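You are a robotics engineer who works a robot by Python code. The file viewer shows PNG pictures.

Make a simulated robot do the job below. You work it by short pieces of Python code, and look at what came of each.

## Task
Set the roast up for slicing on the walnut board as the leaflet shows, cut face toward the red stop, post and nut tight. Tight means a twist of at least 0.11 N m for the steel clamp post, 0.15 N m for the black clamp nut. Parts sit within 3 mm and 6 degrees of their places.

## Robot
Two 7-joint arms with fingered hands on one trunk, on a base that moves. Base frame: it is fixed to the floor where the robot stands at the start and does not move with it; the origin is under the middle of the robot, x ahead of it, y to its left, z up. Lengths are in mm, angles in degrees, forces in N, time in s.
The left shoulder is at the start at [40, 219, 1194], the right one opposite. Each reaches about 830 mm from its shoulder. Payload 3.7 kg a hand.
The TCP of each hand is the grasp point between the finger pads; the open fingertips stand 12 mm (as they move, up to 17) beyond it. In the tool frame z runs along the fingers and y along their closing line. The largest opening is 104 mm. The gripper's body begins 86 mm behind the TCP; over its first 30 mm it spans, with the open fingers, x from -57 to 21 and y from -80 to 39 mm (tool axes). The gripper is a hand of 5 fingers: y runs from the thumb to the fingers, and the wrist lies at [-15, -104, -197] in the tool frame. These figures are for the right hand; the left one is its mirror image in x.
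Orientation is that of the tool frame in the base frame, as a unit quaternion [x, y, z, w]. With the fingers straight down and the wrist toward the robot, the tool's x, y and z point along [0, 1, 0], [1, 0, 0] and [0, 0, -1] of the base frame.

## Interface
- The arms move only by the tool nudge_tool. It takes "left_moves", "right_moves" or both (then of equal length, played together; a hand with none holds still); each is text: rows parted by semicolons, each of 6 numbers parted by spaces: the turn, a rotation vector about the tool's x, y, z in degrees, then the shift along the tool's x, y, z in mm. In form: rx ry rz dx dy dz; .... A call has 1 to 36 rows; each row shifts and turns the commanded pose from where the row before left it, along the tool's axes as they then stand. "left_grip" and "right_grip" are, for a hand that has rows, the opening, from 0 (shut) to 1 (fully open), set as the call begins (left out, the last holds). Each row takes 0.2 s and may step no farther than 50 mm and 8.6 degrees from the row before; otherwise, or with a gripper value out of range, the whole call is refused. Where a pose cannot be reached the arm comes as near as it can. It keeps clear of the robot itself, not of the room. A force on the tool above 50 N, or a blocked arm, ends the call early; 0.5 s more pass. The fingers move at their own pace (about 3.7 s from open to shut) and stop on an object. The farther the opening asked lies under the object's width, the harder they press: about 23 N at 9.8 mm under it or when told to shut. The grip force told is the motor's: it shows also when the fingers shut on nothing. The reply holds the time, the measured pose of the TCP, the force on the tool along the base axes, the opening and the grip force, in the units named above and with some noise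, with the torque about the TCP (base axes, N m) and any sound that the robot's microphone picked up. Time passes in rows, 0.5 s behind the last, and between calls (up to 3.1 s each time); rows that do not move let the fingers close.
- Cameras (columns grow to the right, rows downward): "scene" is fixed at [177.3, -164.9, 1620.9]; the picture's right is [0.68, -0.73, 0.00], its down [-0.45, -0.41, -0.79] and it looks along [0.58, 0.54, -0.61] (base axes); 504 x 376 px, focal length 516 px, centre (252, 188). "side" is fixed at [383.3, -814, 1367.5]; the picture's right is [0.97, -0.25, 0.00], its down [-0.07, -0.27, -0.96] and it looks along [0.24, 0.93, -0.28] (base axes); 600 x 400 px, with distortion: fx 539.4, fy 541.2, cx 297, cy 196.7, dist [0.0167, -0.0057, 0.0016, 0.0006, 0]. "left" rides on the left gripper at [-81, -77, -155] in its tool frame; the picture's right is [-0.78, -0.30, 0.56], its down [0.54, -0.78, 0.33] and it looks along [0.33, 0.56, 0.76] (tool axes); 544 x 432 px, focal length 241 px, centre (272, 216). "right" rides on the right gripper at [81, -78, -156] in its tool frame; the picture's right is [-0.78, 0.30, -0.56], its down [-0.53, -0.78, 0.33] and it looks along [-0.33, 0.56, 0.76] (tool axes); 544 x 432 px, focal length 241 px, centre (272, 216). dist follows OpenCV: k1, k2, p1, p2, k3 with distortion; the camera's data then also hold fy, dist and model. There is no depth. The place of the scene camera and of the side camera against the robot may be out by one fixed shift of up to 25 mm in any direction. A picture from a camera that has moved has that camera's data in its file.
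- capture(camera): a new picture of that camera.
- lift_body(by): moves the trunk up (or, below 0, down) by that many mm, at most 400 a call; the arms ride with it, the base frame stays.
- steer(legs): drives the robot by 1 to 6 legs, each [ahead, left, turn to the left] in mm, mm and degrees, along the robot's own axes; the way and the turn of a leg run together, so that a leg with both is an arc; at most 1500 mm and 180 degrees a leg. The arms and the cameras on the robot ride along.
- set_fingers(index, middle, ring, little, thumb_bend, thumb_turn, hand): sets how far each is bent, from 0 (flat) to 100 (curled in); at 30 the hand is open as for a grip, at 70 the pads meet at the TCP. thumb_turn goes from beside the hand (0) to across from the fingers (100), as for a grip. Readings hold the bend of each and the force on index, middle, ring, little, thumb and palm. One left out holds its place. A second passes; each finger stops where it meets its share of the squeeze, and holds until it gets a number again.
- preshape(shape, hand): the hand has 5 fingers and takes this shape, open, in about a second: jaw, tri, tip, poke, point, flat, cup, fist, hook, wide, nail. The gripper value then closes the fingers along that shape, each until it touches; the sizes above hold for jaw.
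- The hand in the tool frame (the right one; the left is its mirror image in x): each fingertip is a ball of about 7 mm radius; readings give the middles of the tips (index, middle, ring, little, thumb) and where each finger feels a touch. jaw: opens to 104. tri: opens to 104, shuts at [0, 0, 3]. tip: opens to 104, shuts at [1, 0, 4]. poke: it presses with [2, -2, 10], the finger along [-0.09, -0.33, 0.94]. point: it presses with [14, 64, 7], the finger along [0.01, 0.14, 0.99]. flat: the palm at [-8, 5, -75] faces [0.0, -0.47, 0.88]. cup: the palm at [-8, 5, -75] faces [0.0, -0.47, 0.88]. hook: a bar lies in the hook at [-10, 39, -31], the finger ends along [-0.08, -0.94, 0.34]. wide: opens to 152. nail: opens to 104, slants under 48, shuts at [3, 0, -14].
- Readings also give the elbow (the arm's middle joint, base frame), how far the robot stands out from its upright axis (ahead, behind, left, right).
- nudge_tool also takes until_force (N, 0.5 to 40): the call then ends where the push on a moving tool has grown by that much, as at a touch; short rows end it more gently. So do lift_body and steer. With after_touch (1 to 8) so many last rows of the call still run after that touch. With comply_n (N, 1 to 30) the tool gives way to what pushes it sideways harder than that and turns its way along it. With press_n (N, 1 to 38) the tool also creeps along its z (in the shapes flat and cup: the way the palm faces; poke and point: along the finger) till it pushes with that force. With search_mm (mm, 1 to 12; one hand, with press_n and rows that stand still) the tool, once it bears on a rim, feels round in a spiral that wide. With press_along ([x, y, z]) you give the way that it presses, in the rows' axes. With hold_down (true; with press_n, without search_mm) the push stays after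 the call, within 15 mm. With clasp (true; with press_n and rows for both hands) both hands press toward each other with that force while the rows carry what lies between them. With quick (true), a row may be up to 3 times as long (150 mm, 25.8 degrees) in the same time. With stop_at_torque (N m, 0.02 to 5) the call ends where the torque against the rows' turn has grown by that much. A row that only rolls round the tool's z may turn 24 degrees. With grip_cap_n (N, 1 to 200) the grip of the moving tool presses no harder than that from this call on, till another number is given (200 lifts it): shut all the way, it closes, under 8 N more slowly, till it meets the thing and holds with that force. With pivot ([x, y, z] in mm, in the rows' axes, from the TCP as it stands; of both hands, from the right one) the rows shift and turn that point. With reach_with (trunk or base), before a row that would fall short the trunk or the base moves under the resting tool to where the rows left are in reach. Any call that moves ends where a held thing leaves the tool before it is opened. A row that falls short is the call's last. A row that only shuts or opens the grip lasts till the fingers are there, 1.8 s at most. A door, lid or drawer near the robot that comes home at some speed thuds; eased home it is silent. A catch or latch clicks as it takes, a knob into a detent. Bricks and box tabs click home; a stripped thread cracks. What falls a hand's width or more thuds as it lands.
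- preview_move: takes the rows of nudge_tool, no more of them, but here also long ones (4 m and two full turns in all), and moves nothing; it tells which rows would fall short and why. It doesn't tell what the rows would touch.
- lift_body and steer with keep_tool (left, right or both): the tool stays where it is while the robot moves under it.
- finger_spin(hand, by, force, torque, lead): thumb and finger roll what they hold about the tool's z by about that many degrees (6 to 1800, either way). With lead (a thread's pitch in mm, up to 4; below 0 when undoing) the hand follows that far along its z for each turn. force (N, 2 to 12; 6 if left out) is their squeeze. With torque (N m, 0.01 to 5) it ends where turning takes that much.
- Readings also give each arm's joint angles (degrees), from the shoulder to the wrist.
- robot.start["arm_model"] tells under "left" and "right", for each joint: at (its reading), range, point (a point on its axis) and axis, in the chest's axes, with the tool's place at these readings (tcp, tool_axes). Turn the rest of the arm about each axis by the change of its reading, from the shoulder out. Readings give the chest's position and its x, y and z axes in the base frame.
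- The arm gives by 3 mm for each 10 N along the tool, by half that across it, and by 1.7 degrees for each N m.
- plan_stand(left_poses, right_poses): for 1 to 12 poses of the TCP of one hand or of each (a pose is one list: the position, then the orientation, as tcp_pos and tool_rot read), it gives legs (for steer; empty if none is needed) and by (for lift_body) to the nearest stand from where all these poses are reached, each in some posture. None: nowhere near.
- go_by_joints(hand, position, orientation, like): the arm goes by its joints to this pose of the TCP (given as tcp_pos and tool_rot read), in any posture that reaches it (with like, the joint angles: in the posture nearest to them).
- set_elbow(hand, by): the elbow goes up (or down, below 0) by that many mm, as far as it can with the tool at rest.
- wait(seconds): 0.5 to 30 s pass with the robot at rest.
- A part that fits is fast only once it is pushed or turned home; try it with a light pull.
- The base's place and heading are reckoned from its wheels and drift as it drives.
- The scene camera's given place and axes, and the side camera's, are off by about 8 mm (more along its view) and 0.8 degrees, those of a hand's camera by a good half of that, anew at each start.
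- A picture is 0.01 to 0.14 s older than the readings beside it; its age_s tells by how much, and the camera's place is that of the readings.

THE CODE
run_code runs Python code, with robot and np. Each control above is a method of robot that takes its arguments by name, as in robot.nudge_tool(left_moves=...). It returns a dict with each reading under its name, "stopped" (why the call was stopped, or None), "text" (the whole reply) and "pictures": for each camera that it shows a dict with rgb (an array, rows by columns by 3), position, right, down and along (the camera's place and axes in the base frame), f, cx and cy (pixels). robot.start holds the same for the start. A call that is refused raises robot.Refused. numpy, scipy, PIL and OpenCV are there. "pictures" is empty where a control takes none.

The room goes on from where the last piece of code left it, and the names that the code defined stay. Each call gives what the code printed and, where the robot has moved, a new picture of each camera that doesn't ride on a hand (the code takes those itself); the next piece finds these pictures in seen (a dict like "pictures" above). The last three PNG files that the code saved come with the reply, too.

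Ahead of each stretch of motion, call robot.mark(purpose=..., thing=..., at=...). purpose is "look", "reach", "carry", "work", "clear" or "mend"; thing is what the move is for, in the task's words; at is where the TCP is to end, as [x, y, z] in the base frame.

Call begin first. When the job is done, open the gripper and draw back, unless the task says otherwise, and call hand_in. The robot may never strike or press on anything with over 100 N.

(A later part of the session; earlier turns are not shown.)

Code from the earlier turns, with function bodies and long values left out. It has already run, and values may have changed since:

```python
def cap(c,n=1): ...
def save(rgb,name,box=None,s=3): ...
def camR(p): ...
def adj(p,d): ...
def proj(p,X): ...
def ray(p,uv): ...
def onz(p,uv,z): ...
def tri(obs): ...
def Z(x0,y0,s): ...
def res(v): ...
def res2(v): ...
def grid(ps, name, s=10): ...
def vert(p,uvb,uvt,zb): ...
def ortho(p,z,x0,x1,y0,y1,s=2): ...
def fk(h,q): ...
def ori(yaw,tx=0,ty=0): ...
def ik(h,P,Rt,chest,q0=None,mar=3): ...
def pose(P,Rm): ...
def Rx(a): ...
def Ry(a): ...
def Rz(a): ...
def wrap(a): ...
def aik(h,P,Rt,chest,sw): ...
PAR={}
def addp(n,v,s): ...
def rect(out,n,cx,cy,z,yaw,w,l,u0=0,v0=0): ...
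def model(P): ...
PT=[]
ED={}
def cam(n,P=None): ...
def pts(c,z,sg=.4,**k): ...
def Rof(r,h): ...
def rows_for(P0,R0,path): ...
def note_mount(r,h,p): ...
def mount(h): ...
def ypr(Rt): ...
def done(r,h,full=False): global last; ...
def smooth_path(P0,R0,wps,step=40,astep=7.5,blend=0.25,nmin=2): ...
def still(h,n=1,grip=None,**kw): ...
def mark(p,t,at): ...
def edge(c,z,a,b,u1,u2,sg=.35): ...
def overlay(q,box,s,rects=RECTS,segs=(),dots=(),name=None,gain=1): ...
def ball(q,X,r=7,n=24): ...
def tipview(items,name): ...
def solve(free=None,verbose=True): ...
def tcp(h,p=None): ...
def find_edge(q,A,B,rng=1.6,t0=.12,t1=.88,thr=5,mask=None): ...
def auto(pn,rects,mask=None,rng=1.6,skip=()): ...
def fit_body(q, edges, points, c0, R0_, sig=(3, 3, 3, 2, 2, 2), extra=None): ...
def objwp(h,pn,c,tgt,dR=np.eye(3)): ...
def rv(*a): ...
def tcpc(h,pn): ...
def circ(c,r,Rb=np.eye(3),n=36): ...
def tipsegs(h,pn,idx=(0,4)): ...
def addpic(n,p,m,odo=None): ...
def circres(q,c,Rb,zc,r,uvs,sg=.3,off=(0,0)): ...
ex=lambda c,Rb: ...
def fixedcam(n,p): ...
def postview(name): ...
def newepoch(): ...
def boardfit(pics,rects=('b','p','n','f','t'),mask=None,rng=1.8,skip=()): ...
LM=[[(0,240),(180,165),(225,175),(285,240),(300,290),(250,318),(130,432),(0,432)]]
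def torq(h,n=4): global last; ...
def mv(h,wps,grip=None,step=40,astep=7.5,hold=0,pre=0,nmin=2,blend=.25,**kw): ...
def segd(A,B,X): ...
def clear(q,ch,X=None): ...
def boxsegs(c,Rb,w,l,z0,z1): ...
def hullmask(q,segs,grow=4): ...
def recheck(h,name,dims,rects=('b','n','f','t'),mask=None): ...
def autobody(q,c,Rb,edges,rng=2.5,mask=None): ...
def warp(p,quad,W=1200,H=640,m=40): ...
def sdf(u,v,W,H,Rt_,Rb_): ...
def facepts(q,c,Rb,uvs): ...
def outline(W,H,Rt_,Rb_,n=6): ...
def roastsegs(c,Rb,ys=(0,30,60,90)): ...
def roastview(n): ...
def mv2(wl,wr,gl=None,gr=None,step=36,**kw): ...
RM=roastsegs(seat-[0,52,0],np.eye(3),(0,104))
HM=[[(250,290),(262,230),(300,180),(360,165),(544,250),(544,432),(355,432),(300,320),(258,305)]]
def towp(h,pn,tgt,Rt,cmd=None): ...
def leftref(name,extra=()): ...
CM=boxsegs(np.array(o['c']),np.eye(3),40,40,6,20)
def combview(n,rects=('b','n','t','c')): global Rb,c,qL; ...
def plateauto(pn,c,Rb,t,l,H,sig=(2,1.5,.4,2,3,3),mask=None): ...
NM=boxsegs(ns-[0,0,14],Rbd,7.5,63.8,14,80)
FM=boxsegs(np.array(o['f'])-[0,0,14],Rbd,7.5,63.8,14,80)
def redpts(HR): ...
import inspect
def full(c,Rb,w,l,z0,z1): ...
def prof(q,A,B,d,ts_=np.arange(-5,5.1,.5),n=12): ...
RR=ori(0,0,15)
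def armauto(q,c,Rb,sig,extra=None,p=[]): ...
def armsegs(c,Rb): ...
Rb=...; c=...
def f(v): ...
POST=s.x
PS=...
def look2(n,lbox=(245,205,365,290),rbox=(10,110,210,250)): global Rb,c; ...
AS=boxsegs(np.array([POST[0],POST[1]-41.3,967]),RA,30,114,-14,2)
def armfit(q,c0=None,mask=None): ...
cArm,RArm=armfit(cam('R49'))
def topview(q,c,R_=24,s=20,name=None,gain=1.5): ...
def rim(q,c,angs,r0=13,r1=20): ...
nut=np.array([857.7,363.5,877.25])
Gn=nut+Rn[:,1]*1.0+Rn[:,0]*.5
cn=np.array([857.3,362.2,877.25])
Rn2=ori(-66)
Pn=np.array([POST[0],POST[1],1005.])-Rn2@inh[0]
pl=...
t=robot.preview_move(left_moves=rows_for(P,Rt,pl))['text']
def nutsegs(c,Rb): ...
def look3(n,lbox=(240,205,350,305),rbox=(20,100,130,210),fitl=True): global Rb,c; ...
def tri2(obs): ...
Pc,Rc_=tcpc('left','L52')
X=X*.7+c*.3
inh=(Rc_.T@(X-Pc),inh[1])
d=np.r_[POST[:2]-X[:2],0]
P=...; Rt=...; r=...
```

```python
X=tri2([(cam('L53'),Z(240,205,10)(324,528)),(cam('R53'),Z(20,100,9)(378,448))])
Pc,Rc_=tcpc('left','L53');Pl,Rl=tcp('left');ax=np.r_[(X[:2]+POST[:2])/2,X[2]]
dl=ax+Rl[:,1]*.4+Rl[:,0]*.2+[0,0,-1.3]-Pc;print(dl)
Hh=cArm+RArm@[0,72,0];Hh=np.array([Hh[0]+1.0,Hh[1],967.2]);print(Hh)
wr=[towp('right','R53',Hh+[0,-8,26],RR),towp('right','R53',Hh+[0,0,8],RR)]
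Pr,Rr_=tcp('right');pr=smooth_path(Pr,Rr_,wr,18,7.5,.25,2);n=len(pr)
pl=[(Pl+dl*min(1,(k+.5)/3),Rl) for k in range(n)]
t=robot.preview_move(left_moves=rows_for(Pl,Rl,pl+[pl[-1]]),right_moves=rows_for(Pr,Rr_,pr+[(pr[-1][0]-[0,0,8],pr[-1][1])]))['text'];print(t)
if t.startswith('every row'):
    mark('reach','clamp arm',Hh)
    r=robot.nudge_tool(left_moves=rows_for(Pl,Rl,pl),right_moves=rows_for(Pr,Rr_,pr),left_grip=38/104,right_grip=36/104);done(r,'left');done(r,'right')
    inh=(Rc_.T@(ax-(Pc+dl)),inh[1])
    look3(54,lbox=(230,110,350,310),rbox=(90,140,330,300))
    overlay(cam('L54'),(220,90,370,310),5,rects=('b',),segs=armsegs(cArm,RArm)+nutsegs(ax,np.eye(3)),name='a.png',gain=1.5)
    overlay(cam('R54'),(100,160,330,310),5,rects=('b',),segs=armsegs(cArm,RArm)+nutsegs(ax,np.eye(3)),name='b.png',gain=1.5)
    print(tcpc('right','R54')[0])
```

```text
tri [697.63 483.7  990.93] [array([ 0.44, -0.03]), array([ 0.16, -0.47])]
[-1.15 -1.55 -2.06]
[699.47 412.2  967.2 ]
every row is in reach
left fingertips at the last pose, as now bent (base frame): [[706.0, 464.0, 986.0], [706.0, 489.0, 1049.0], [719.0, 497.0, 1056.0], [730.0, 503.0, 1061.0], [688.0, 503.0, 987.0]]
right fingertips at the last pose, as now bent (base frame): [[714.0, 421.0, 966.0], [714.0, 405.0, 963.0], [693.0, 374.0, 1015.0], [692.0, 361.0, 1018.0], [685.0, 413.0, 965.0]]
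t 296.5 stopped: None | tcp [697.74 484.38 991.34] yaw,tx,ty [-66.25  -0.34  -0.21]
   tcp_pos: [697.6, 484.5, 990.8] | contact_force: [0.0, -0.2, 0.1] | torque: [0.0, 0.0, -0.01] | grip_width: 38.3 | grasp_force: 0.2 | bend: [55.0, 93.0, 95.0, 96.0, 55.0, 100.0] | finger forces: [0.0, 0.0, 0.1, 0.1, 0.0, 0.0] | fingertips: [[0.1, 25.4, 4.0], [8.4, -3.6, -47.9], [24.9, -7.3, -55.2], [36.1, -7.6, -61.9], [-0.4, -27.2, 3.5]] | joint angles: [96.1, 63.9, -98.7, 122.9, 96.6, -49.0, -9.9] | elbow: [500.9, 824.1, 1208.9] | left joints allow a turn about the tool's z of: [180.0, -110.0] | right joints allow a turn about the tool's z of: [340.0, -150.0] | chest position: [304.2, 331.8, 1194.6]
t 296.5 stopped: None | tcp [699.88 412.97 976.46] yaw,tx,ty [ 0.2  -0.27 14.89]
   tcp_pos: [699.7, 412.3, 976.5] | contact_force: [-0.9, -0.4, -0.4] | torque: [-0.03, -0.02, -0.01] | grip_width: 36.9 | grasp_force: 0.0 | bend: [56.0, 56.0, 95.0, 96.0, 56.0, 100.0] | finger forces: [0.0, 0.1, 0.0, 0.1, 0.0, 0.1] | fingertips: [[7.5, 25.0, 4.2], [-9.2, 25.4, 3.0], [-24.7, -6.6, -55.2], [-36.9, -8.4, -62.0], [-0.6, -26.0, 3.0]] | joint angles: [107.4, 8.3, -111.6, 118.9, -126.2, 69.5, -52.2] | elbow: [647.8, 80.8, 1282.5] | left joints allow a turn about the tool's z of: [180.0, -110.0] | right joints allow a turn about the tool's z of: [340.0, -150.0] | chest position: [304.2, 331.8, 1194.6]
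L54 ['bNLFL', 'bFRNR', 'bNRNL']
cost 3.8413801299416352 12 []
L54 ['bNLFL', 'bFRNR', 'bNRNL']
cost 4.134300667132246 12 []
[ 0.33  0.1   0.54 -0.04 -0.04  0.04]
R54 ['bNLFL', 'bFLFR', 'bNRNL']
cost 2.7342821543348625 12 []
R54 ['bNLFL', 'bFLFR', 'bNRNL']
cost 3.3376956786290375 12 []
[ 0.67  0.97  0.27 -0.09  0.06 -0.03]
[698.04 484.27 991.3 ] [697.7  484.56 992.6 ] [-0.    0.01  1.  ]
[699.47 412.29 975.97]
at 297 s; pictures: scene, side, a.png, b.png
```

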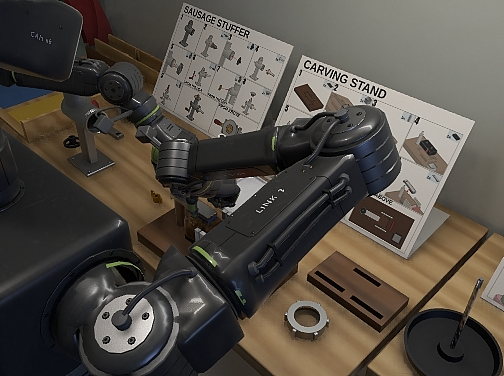

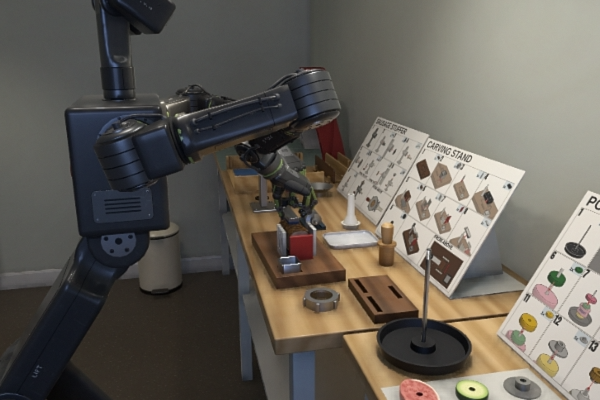

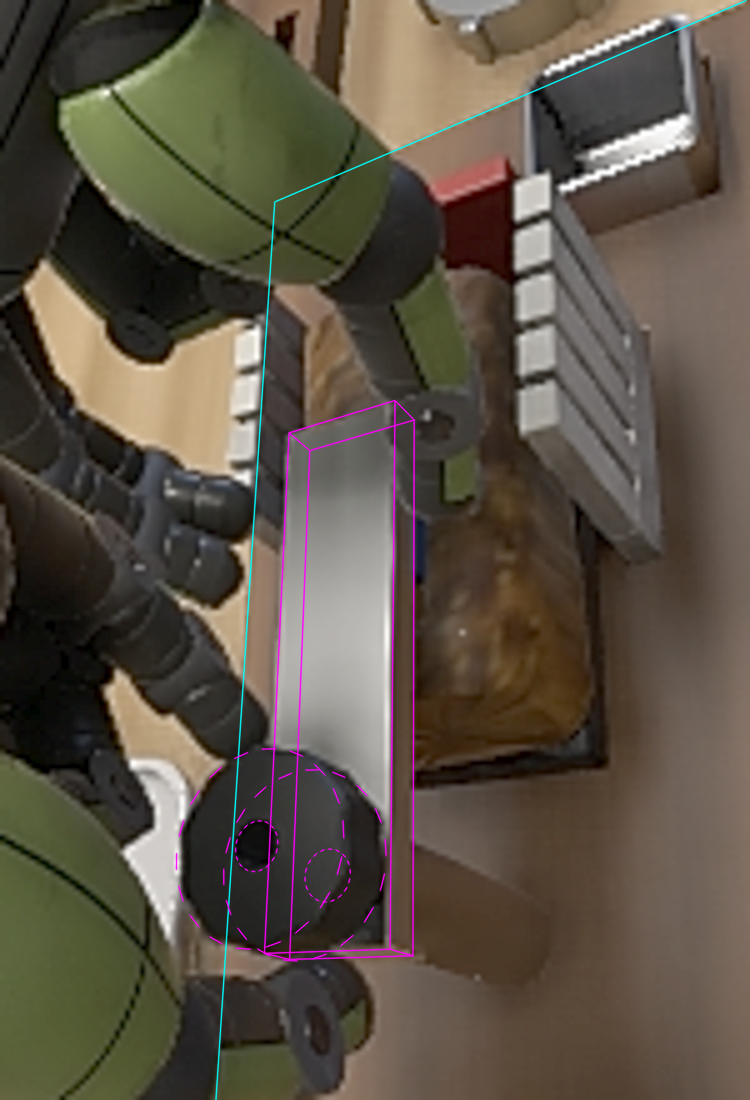

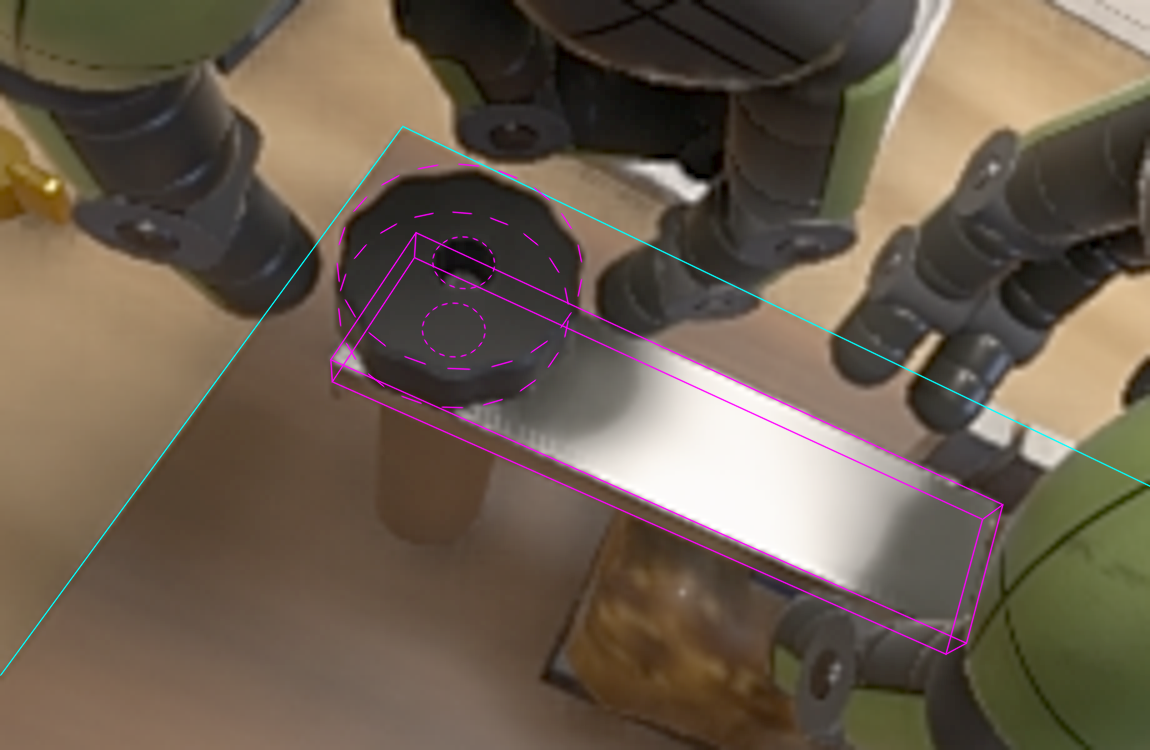

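```python
Pl,Rl=tcp('left');Pr,Rr_=tcp('right')
dl=np.array([0,-.5,-1.6]);dr=np.array([-.3,0,-8.6])
r=robot.nudge_tool(left_moves=rows_for(Pl,Rl,[(Pl+dl*k,Rl) for k in(.4,.8,1)]),right_moves=rows_for(Pr,Rr_,[(Pr+dr*k,Rr_) for k in(.4,.8,1)]),until_force=3);done(r,'left');done(r,'right')
if not r['stopped']:
    mark('work','clamp arm',Hh)
    still('right',2,grip=0,grip_cap_n=6)
def look4(n,z=None):
    addpic('L%d'%n,cap('left',6),'mL');addpic('R%d'%n,cap('right',6),'mR')
    NS=boxsegs(ax,np.eye(3),50,70,-17,25)
    for nm,M in(('L%d'%n,LM),('R%d'%n,HM)):
        PT.clear();ED.clear()
        for it in range(2):
            auto(nm,('b',),M+[hullmask(cam(nm),m,2) for m in (NS,AS,PS,RM,FM,NM,CM)],2.2);solve(free=['e'+nm],verbose=False)
        print(PAR['e'+nm])
    a_=np.r_[ax[:2],z or ax[2]]
    print(tcpc('left','L%d'%n)[0],tcpc('right','R%d'%n)[0])
    overlay(cam('L%d'%n),(230,160,350,300),7,rects=('b',),segs=armsegs(cArm,RArm)[:12]+circ(a_,4.2),name='a.png',gain=1.5)
    overlay(cam('R%d'%n),(140,175,320,300),7,rects=('b',),segs=armsegs(cArm,RArm)[:12]+circ(a_,4.2),name='b.png',gain=1.5)
look4(55)
```

```text
t 297.6 stopped: None | tcp [698.76 483.09 988.73] yaw,tx,ty [-66.19  -0.34  -0.18]
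   tcp_pos: [698.8, 483.0, 989.0] | contact_force: [0.4, 0.0, 0.5] | torque: [-0.03, 0.0, -0.01] | grip_width: 38.3 | grasp_force: 0.0 | bend: [55.0, 93.0, 95.0, 96.0, 55.0, 100.0] | finger forces: [0.1, 0.1, 0.0, 0.0, 0.0, 0.0] | fingertips: [[0.1, 25.4, 4.0], [8.4, -3.6, -47.9], [24.9, -7.3, -55.2], [36.1, -7.6, -61.9], [-0.4, -27.2, 3.5]] | joint angles: [96.0, 63.7, -98.7, 122.8, 96.4, -48.8, -9.7] | elbow: [498.4, 824.9, 1207.9] | left joints allow a turn about the tool's z of: [180.0, -110.0] | right joints allow a turn about the tool's z of: [340.0, -150.0] | chest position: [304.2, 331.8, 1194.6]
t 297.6 stopped: None | tcp [699.13 412.85 966.4 ] yaw,tx,ty [ 0.18 -0.23 14.86]
   tcp_pos: [699.7, 412.6, 966.9] | contact_force: [0.0, 0.3, 0.3] | torque: [-0.01, 0.0, 0.0] | grip_width: 36.9 | grasp_force: 0.0 | bend: [56.0, 56.0, 95.0, 96.0, 56.0, 100.0] | finger forces: [0.0, 0.0, 0.0, 0.1, 0.0, 0.1] | fingertips: [[7.5, 25.0, 4.2], [-9.2, 25.4, 3.0], [-24.7, -6.6, -55.2], [-36.9, -8.4, -62.0], [-0.6, -26.0, 3.0]] | joint angles: [106.3, 8.0, -112.4, 118.7, -127.7, 69.5, -51.4] | elbow: [649.9, 85.5, 1276.9] | left joints allow a turn about the tool's z of: [180.0, -110.0] | right joints allow a turn about the tool's z of: [340.0, -150.0] | chest position: [304.2, 331.8, 1194.6]
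t 299.3 stopped: None | tcp [699.15 413.22 966.18] yaw,tx,ty [ 0.19 -0.22 14.86]
   tcp_pos: [699.7, 413.0, 966.7] | contact_force: [0.0, 0.3, -0.6] | mean force: [-0.01, -0.19, 0.06] | torque: [0.01, 0.02, -0.01] | grip_width: 24.6 | grasp_force: 5.9 | bend: [62.0, 62.0, 99.0, 100.0, 60.0, 100.0] | finger forces: [2.9, 2.0, 0.1, 0.0, 4.8, 0.0] | fingertips: [[8.8, 17.5, 4.0], [-9.2, 17.4, 2.9], [-25.3, -8.1, -61.1], [-36.0, -8.3, -66.6], [-0.2, -18.5, 1.8]] | touch: [[7.8, 11.7, 3.8], [-9.1, 13.3, 2.5], -, -, [-0.2, -13.4, 3.2]] | joint angles: [106.3, 8.0, -112.4, 118.7, -127.7, 69.4, -51.5] | elbow: [649.9, 85.5, 1276.9] | right joints allow a turn about the tool's z of: [340.0, -150.0] | chest position: [304.3, 331.8, 1194.6]
L55 ['bNLFL', 'bFLFR', 'bFRNR', 'bNRNL']
cost 5.8899187248533424 14 []
L55 ['bNLFL', 'bFLFR', 'bFRNR', 'bNRNL']
cost 5.860780891665598 14 []
[-0.39 -0.14 -0.77  0.06  0.03  0.06]
R55 ['bNLFL', 'bFLFR', 'bNRNL']
cost 2.2809755141814376 12 []
R55 ['bNLFL', 'bFLFR', 'bNRNL']
cost 2.350503341916444 12 []
[ 0.88 -0.5   0.01  0.07  0.09  0.02]
[698.56 483.12 989.35] [699.54 412.71 966.36]
at 299 s; pictures: scene, side, a.png, b.png
```

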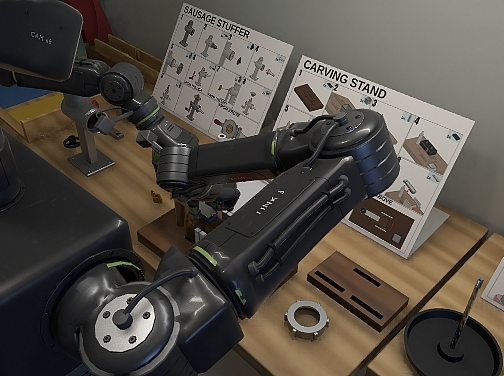

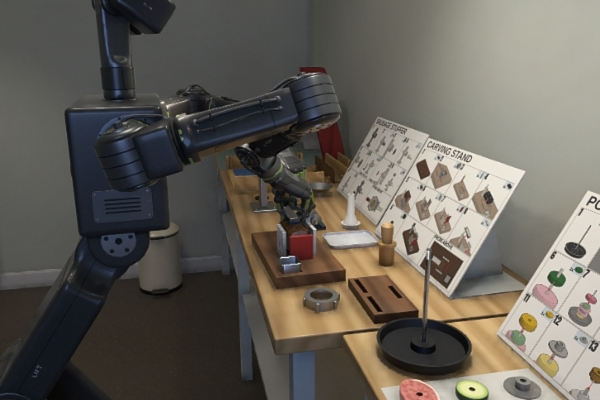

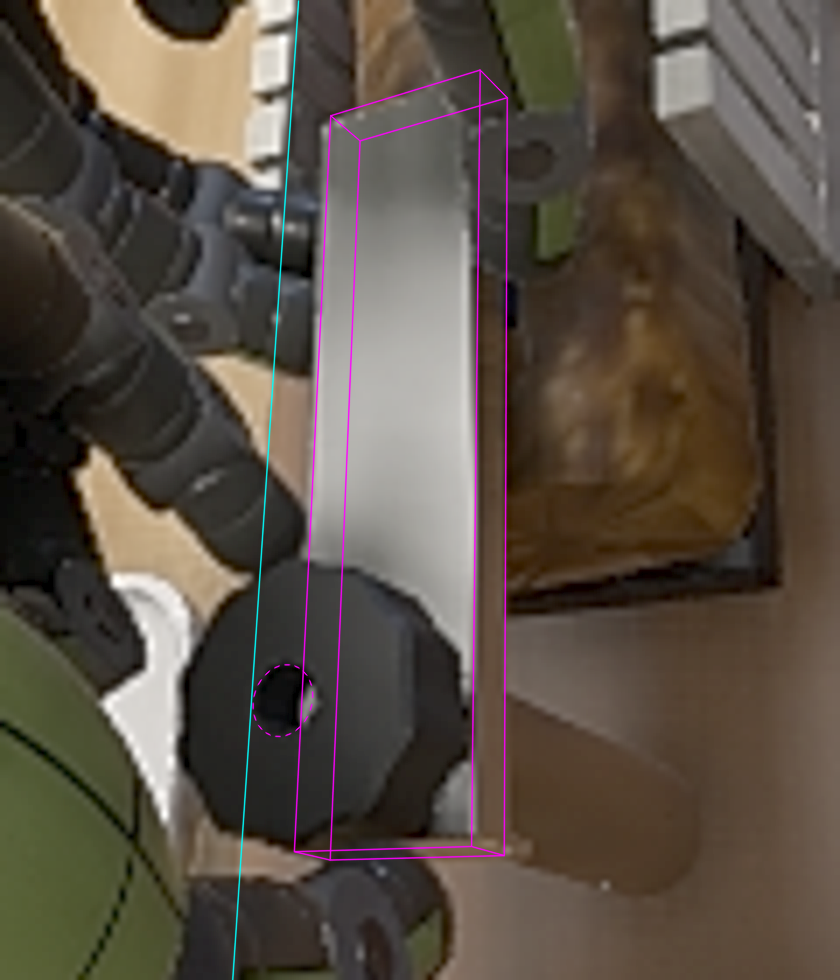

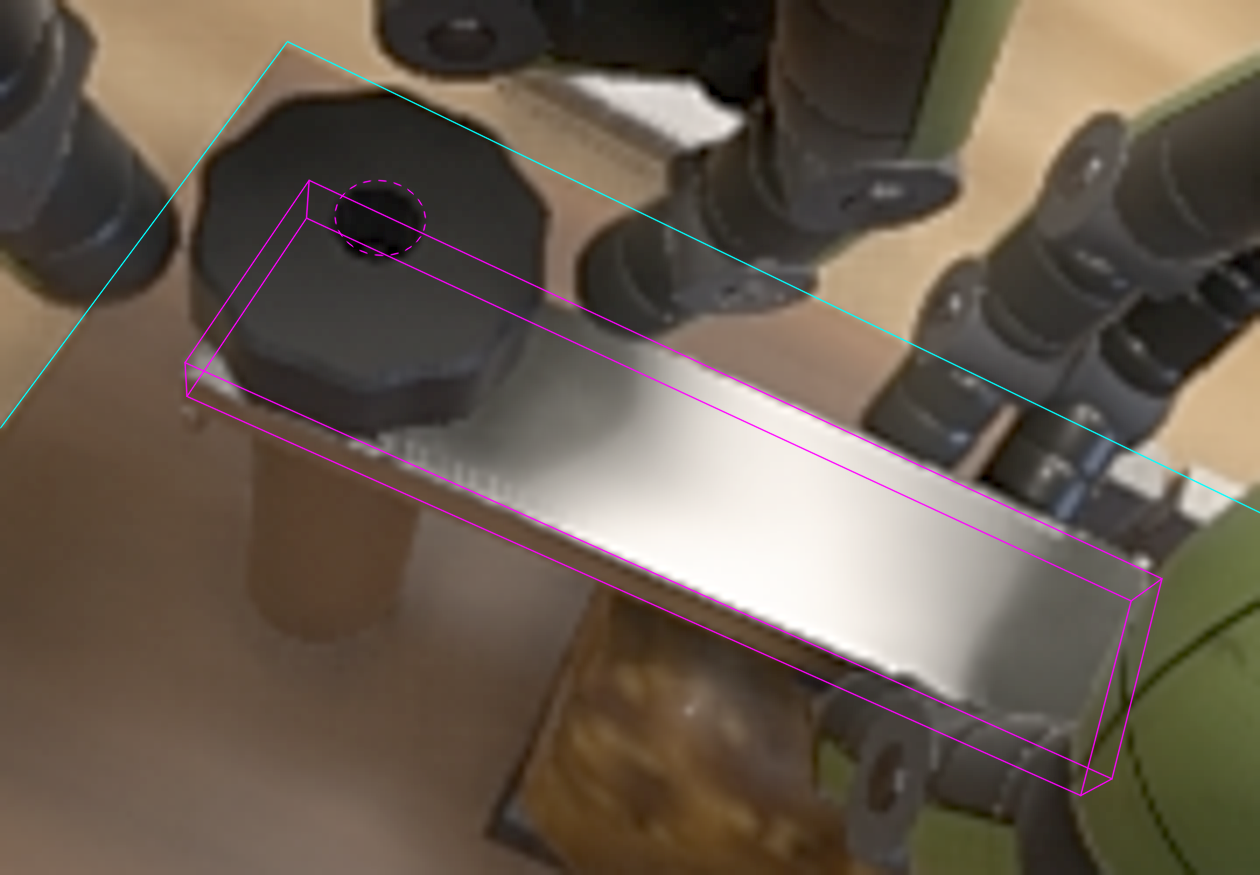

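```python
mark('work','black clamp nut',[698,483.6,983])
r=robot.finger_spin(hand='left',by=720,force=6,lead=1.75);print(r['text']);done(r,'left')
look4(56,z=987.5)
```

```text
time: 341.5
left_tcp_pos: [698.7, 484.3, 984.4]
left_tool_rot: [0.978, 0.206, -0.001, 0.003]
left_contact_force: [-0.6, 0.8, 1.0]
left_mean force: [0.0, 0.22, 0.01]
left_torque: [-0.01, -0.01, -0.03]
left_grip_width: 37.7
left_grasp_force: 0.2
left_shape: tip
left_bend: [56.0, 95.0, 97.0, 98.0, 54.0, 100.0]
left_finger forces: [0.0, 0.0, 0.0, 0.1, 0.0, 0.0]
left_fingertips: [[0.1, 24.9, 3.6], [7.8, -3.3, -51.3], [25.2, -6.7, -59.4], [36.6, -7.2, -65.1], [-0.8, -26.2, 2.9]]
left_joint angles: [95.4, 63.6, -98.9, 122.7, 95.7, -48.3, -9.7]
left_elbow: [499.3, 824.3, 1205.6]
right_tcp_pos: [699.7, 413.0, 966.8]
right_tool_rot: [0.7, 0.702, 0.093, -0.09]
right_contact_force: [0.5, -0.4, -0.6]
right_mean force: [0.04, -0.12, -0.09]
right_torque: [-0.02, 0.0, -0.01]
right_grip_width: 22.8
right_grasp_force: 5.9
right_shape: tri
right_bend: [62.0, 62.0, 100.0, 100.0, 61.0, 100.0]
right_finger forces: [2.8, 2.3, 0.0, 0.0, 5.1, 0.1]
right_fingertips: [[8.8, 17.5, 4.0], [-9.2, 17.4, 2.9], [-25.1, -4.5, -65.8], [-37.3, -4.9, -70.7], [-0.1, -18.9, 2.8]]
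right_touch: [[9.4, 11.9, 4.4], [-9.2, 13.2, 3.2], -, -, [1.8, -14.1, 3.1]]
right_joint angles: [106.3, 8.0, -112.4, 118.7, -127.7, 69.4, -51.5]
right_elbow: [649.9, 85.5, 1276.9]
trunk travel left (down, up): [-432.0, 39.0]
robot x, y, heading: [302.5, 331.7, -0.1]
stands out: [463.0, 320.0, 564.0, 316.0]
chest position: [304.3, 331.8, 1194.6]
chest axes: [[1.0, -0.0002, -0.0022], [0.0002, 1.0, -0.0015], [0.0022, 0.0015, 1.0]]
fingers rolled: 720.0
strokes: 20
t 341.5 stopped: None | tcp [698.99 483.15 984.96] yaw,tx,ty [-66.24  -0.35  -0.23]
   tcp_pos: [698.7, 484.3, 984.4] | contact_force: [-0.6, 0.8, 1.0] | mean force: [0.0, 0.22, 0.01] | torque: [-0.01, -0.01, -0.03] | grip_width: 37.7 | grasp_force: 0.2 | bend: [56.0, 95.0, 97.0, 98.0, 54.0, 100.0] | finger forces: [0.0, 0.0, 0.0, 0.1, 0.0, 0.0] | fingertips: [[0.1, 24.9, 3.6], [7.8, -3.3, -51.3], [25.2, -6.7, -59.4], [36.6, -7.2, -65.1], [-0.8, -26.2, 2.9]] | joint angles: [95.4, 63.6, -98.9, 122.7, 95.7, -48.3, -9.7] | elbow: [499.3, 824.3, 1205.6] | chest position: [304.3, 331.8, 1194.6] | fingers rolled: 720.0 | strokes: 20
L56 ['bNLFL', 'bFLFR', 'bFRNR', 'bNRNL']
cost 4.112950433086077 14 []
L56 ['bNLFL', 'bFLFR', 'bFRNR', 'bNRNL']
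cost 4.024731696797827 14 []
[ 0.57  0.95 -0.31  0.    0.01  0.04]
R56 ['bNLFL', 'bFLFR', 'bNRNL']
cost 2.2436003314059483 12 []
R56 ['bNLFL', 'bFLFR', 'bNRNL']
cost 2.3585219299040268 12 []
[ 0.91 -0.53 -0.03  0.07  0.09  0.02]
[698.82 482.96 985.11] [699.57 412.69 966.52]
at 342 s; pictures: scene, side, a.png, b.png
```

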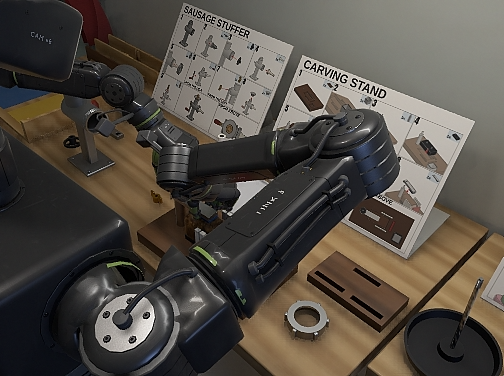

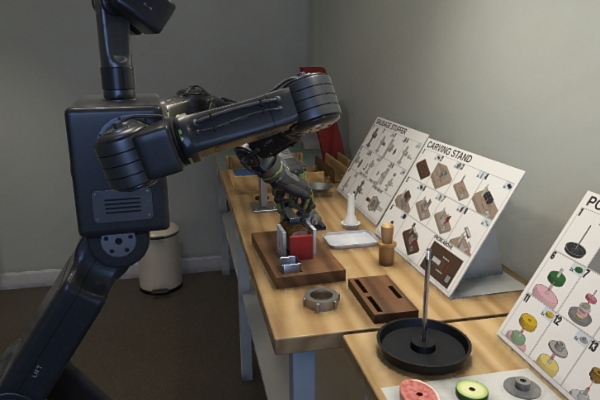

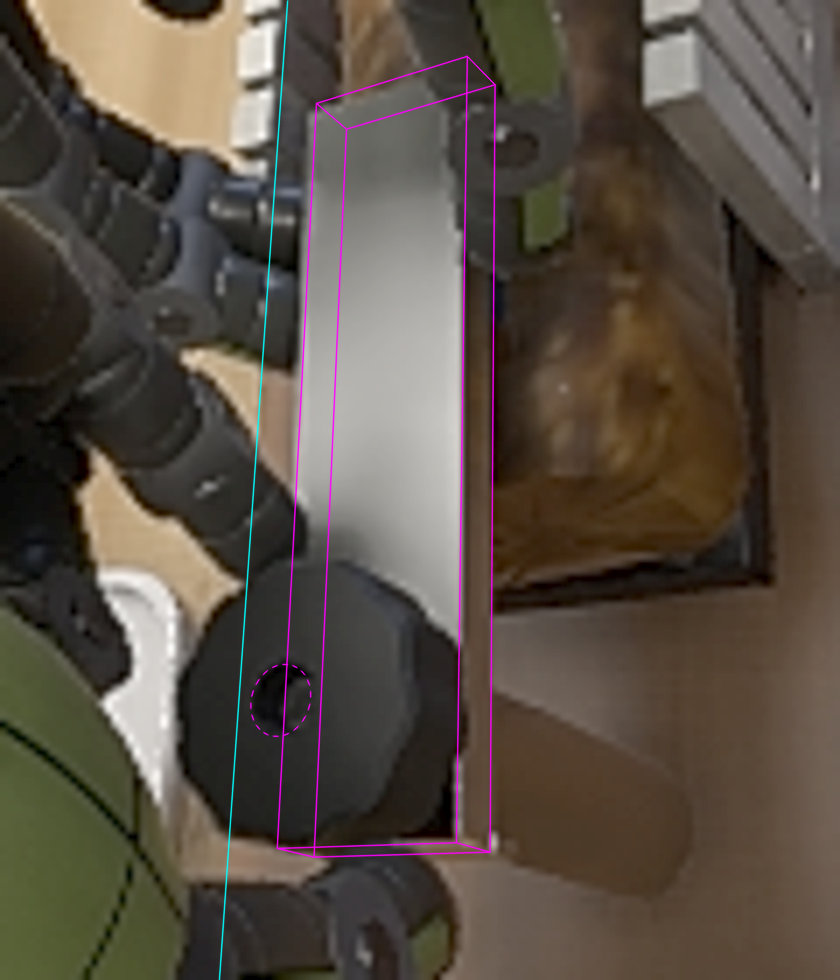

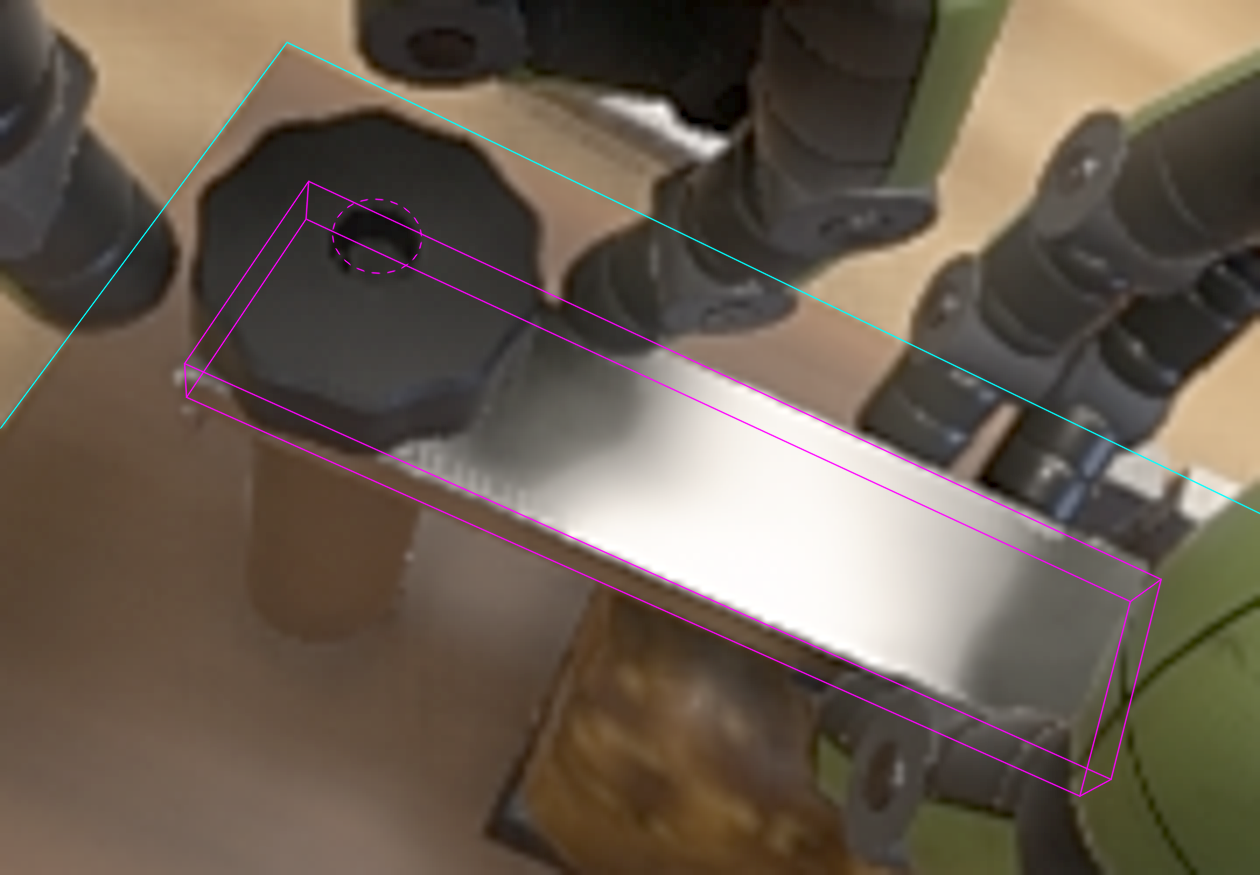

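```python
r=robot.finger_spin(hand='left',by=504,force=6,lead=2);done(r,'left');print(r['text'][-200:]);done(r,'right')
look4(57,z=984.3)
```

```text
t 412.8 stopped: it turns too hard, or the strokes slip, at about 0.30 N m | tcp [679.88 490.21 968.61] yaw,tx,ty [-106.91    0.22    1.74]
   tcp_pos: [679.7, 490.4, 968.4] | contact_force: [0.5, -0.6, -0.4] | mean force: [0.0, 0.84, 0.32] | torque: [-0.02, -0.04, -0.01] | grip_width: 41.1 | grasp_force: 0.1 | bend: [53.0, 93.0, 95.0, 97.0, 55.0, 100.0] | finger forces: [0.0, 0.0, 0.1, 0.0, 0.0, 0.0] | fingertips: [[0.7, 28.5, 3.6], [7.7, -4.2, -47.9], [25.2, -7.2, -56.2], [36.5, -8.6, -61.7], [0.3, -29.3, 3.2]] | joint angles: [81.0, 58.2, -84.0, 111.5, 115.2, -68.3, -60.3] | elbow: [523.9, 806.9, 1167.6] | chest position: [304.2, 330.5, 1194.5] | fingers rolled: 343.0 | strokes: 11 | stopped: it turns too hard, or the strokes slip, at about 0.30 N m
330.5, 1194.5]
chest axes: [[1.0, -0.0002, -0.0022], [0.0002, 1.0, -0.0012], [0.0022, 0.0012, 1.0]]
fingers rolled: 343.0
strokes: 11
stopped: it turns too hard, or the strokes slip, at about 0.30 N m
t 412.8 stopped: it turns too hard, or the strokes slip, at about 0.30 N m | tcp [699.15 412.22 968.04] yaw,tx,ty [ 0.02  0.03 15.17]
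   tcp_pos: [699.1, 412.4, 968.4] | contact_force: [-0.4, -0.6, 1.1] | mean force: [-0.19, -1.35, 0.6] | torque: [-0.02, -0.02, -0.03] | grip_width: 23.3 | grasp_force: 6.7 | bend: [61.0, 61.0, 100.0, 100.0, 61.0, 100.0] | finger forces: [2.5, 1.9, 0.1, 0.1, 4.7, 0.1] | fingertips: [[8.8, 17.5, 4.0], [-8.7, 19.2, 4.0], [-25.1, -4.5, -65.8], [-37.3, -4.9, -70.7], [-0.1, -18.9, 2.8]] | touch: [[9.2, 12.6, 3.5], [-9.4, 12.3, 3.8], -, -, [0.2, -12.5, 3.3]] | joint angles: [106.3, 8.2, -112.2, 118.6, -127.4, 69.2, -51.6] | elbow: [645.5, 84.4, 1276.3] | chest position: [304.2, 330.5, 1194.5] | fingers rolled: 343.0 | strokes: 11 | stopped: it turns too hard, or the strokes slip, at about 0.30 N m
L57 ['bNLFL', 'bFLFR', 'bFRNR', 'bNRNL']
cost 8.113649631806876 14 []
L57 ['bNLFL', 'bFRNR', 'bNRNL']
cost 6.878080764271921 14 []
[ 0.73 -0.44  0.68  0.17  0.03 -0.12]
R57 ['bNLFL', 'bFLFR', 'bNRNL']
cost 5.287778684021508 12 []
R57 ['bNLFL', 'bFLFR', 'bNRNL']
cost 5.8323979781796575 12 []
[ 0.68  0.32  0.06 -0.09  0.04 -0.11]
[678.88 489.4  968.02] [698.97 411.01 967.67]
at 413 s; pictures: scene, side, a.png, b.png
```

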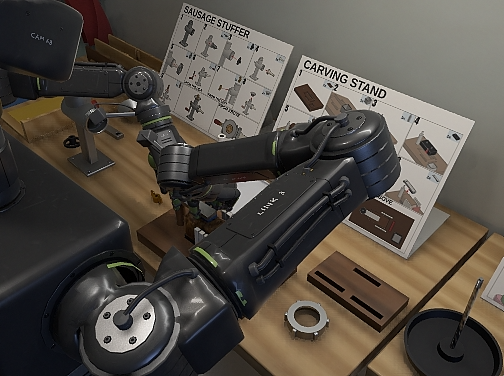

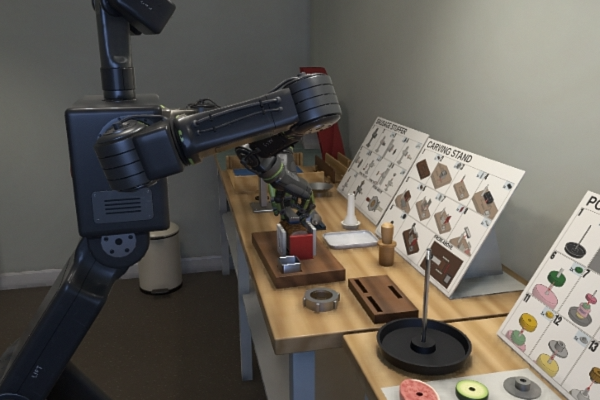

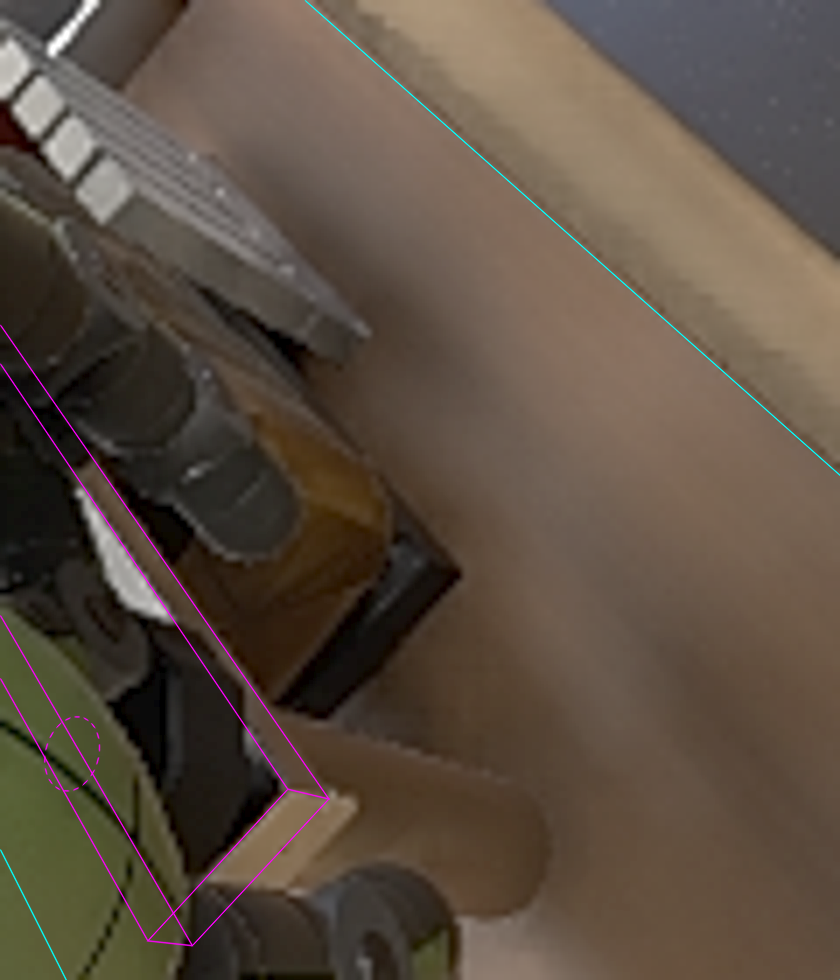

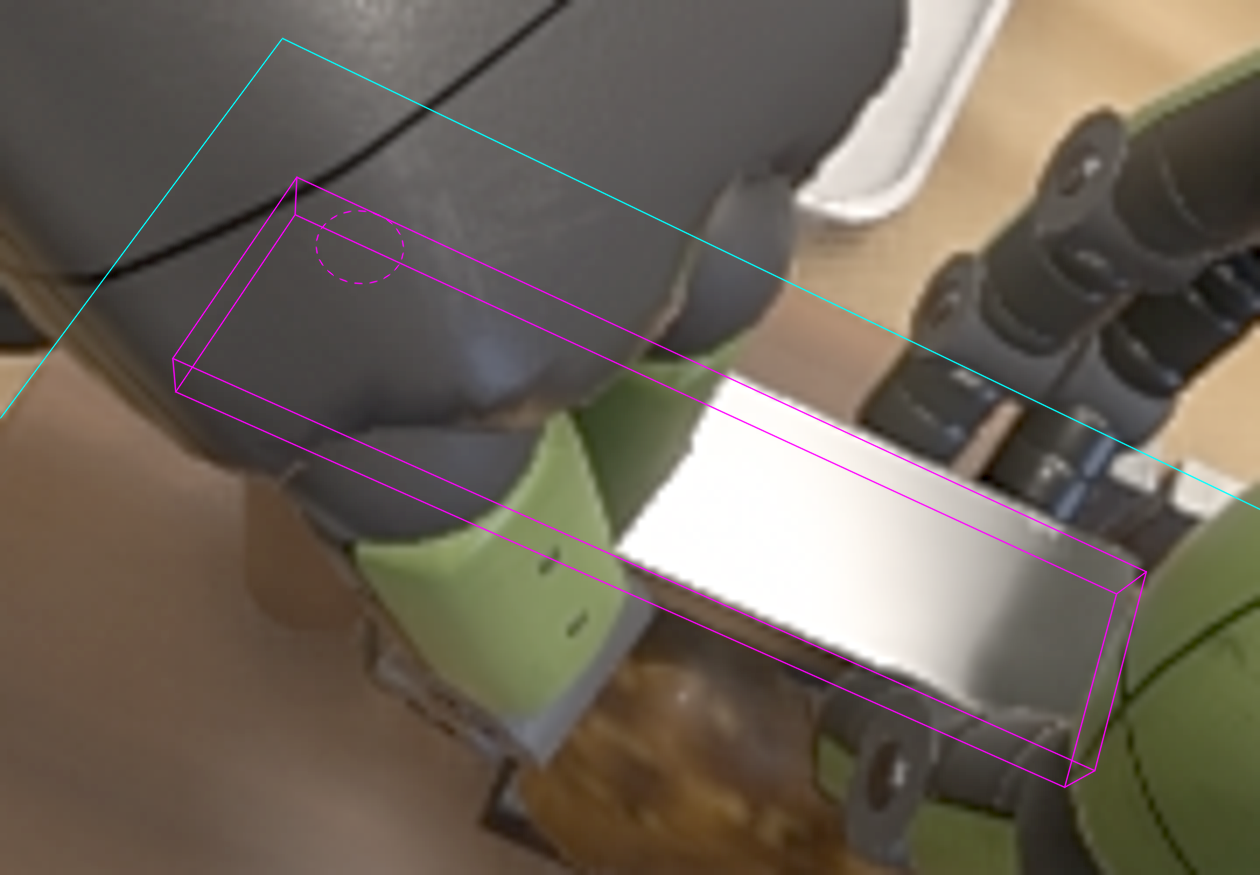

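```python
print(r['text'][:1500]);print([k for k in r.keys()])
overlay(cam('L57'),(0,0,544,432),2.2,rects=('b','c','n'),name='a.png',gain=1.4)
topview(cam('L57'),np.r_[ax[:2],984.6],name='b.png',gain=2.2)
overlay(cam('R57'),(0,0,544,432),2.2,rects=('b','c','n'),name='c.png',gain=1.4)
```

```text
time: 412.8
left_tcp_pos: [679.7, 490.4, 968.4]
left_tool_rot: [0.989, -0.147, 0.015, 0.001]
left_contact_force: [0.5, -0.6, -0.4]
left_mean force: [0.0, 0.84, 0.32]
left_torque: [-0.02, -0.04, -0.01]
left_grip_width: 41.1
left_grasp_force: 0.1
left_shape: tip
left_bend: [53.0, 93.0, 95.0, 97.0, 55.0, 100.0]
left_finger forces: [0.0, 0.0, 0.1, 0.0, 0.0, 0.0]
left_fingertips: [[0.7, 28.5, 3.6], [7.7, -4.2, -47.9], [25.2, -7.2, -56.2], [36.5, -8.6, -61.7], [0.3, -29.3, 3.2]]
left_joint angles: [81.0, 58.2, -84.0, 111.5, 115.2, -68.3, -60.3]
left_elbow: [523.9, 806.9, 1167.6]
right_tcp_pos: [699.1, 412.4, 968.4]
right_tool_rot: [0.701, 0.701, 0.093, -0.094]
right_contact_force: [-0.4, -0.6, 1.1]
right_mean force: [-0.19, -1.35, 0.6]
right_torque: [-0.02, -0.02, -0.03]
right_grip_width: 23.3
right_grasp_force: 6.7
right_shape: tri
right_bend: [61.0, 61.0, 100.0, 100.0, 61.0, 100.0]
right_finger forces: [2.5, 1.9, 0.1, 0.1, 4.7, 0.1]
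right_fingertips: [[8.8, 17.5, 4.0], [-8.7, 19.2, 4.0], [-25.1, -4.5, -65.8], [-37.3, -4.9, -70.7], [-0.1, -18.9, 2.8]]
right_touch: [[9.2, 12.6, 3.5], [-9.4, 12.3, 3.8], -, -, [0.2, -12.5, 3.3]]
right_joint angles: [106.3, 8.2, -112.2, 118.6, -127.4, 69.2, -51.6]
right_elbow: [645.5, 84.4, 1276.3]
trunk travel left (down, up): [-431.0, 40.0]
robot x, y, heading: [302.5, 331.7, -0.1]
stands out: [473.0, 321.0, 548.0, 317.0]
chest position: [304.2, 330.5, 1194.5]
chest axes: [[1.0, -0.0002, -0.0022], [0.0002, 1.0, -0.0012], [0.0022, 0.0012, 1.0]]
finge
['stopped', 'text', 'time', 'left_tcp_pos', 'left_tool_rot', 'left_contact_force', 'left_mean force', 'left_torque', 'left_grip_width', 'left_grasp_force', 'left_shape', 'left_bend', 'left_finger forces', 'left_fingertips', 'left_joint angles', 'left_elbow', 'right_tcp_pos', 'right_tool_rot', 'right_contact_force', 'right_mean force', 'right_torque', 'right_grip_width', 'right_grasp_force', 'right_shape', 'right_bend', 'right_finger forces', 'right_fingertips', 'right_touch', 'right_joint angles', 'right_elbow', 'trunk travel left (down, up)', 'robot x, y, heading', 'stands out', 'chest position', 'chest axes', 'fingers rolled', 'strokes', 'pictures']
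at 413 s; pictures: a.png, b.png, c.png
```

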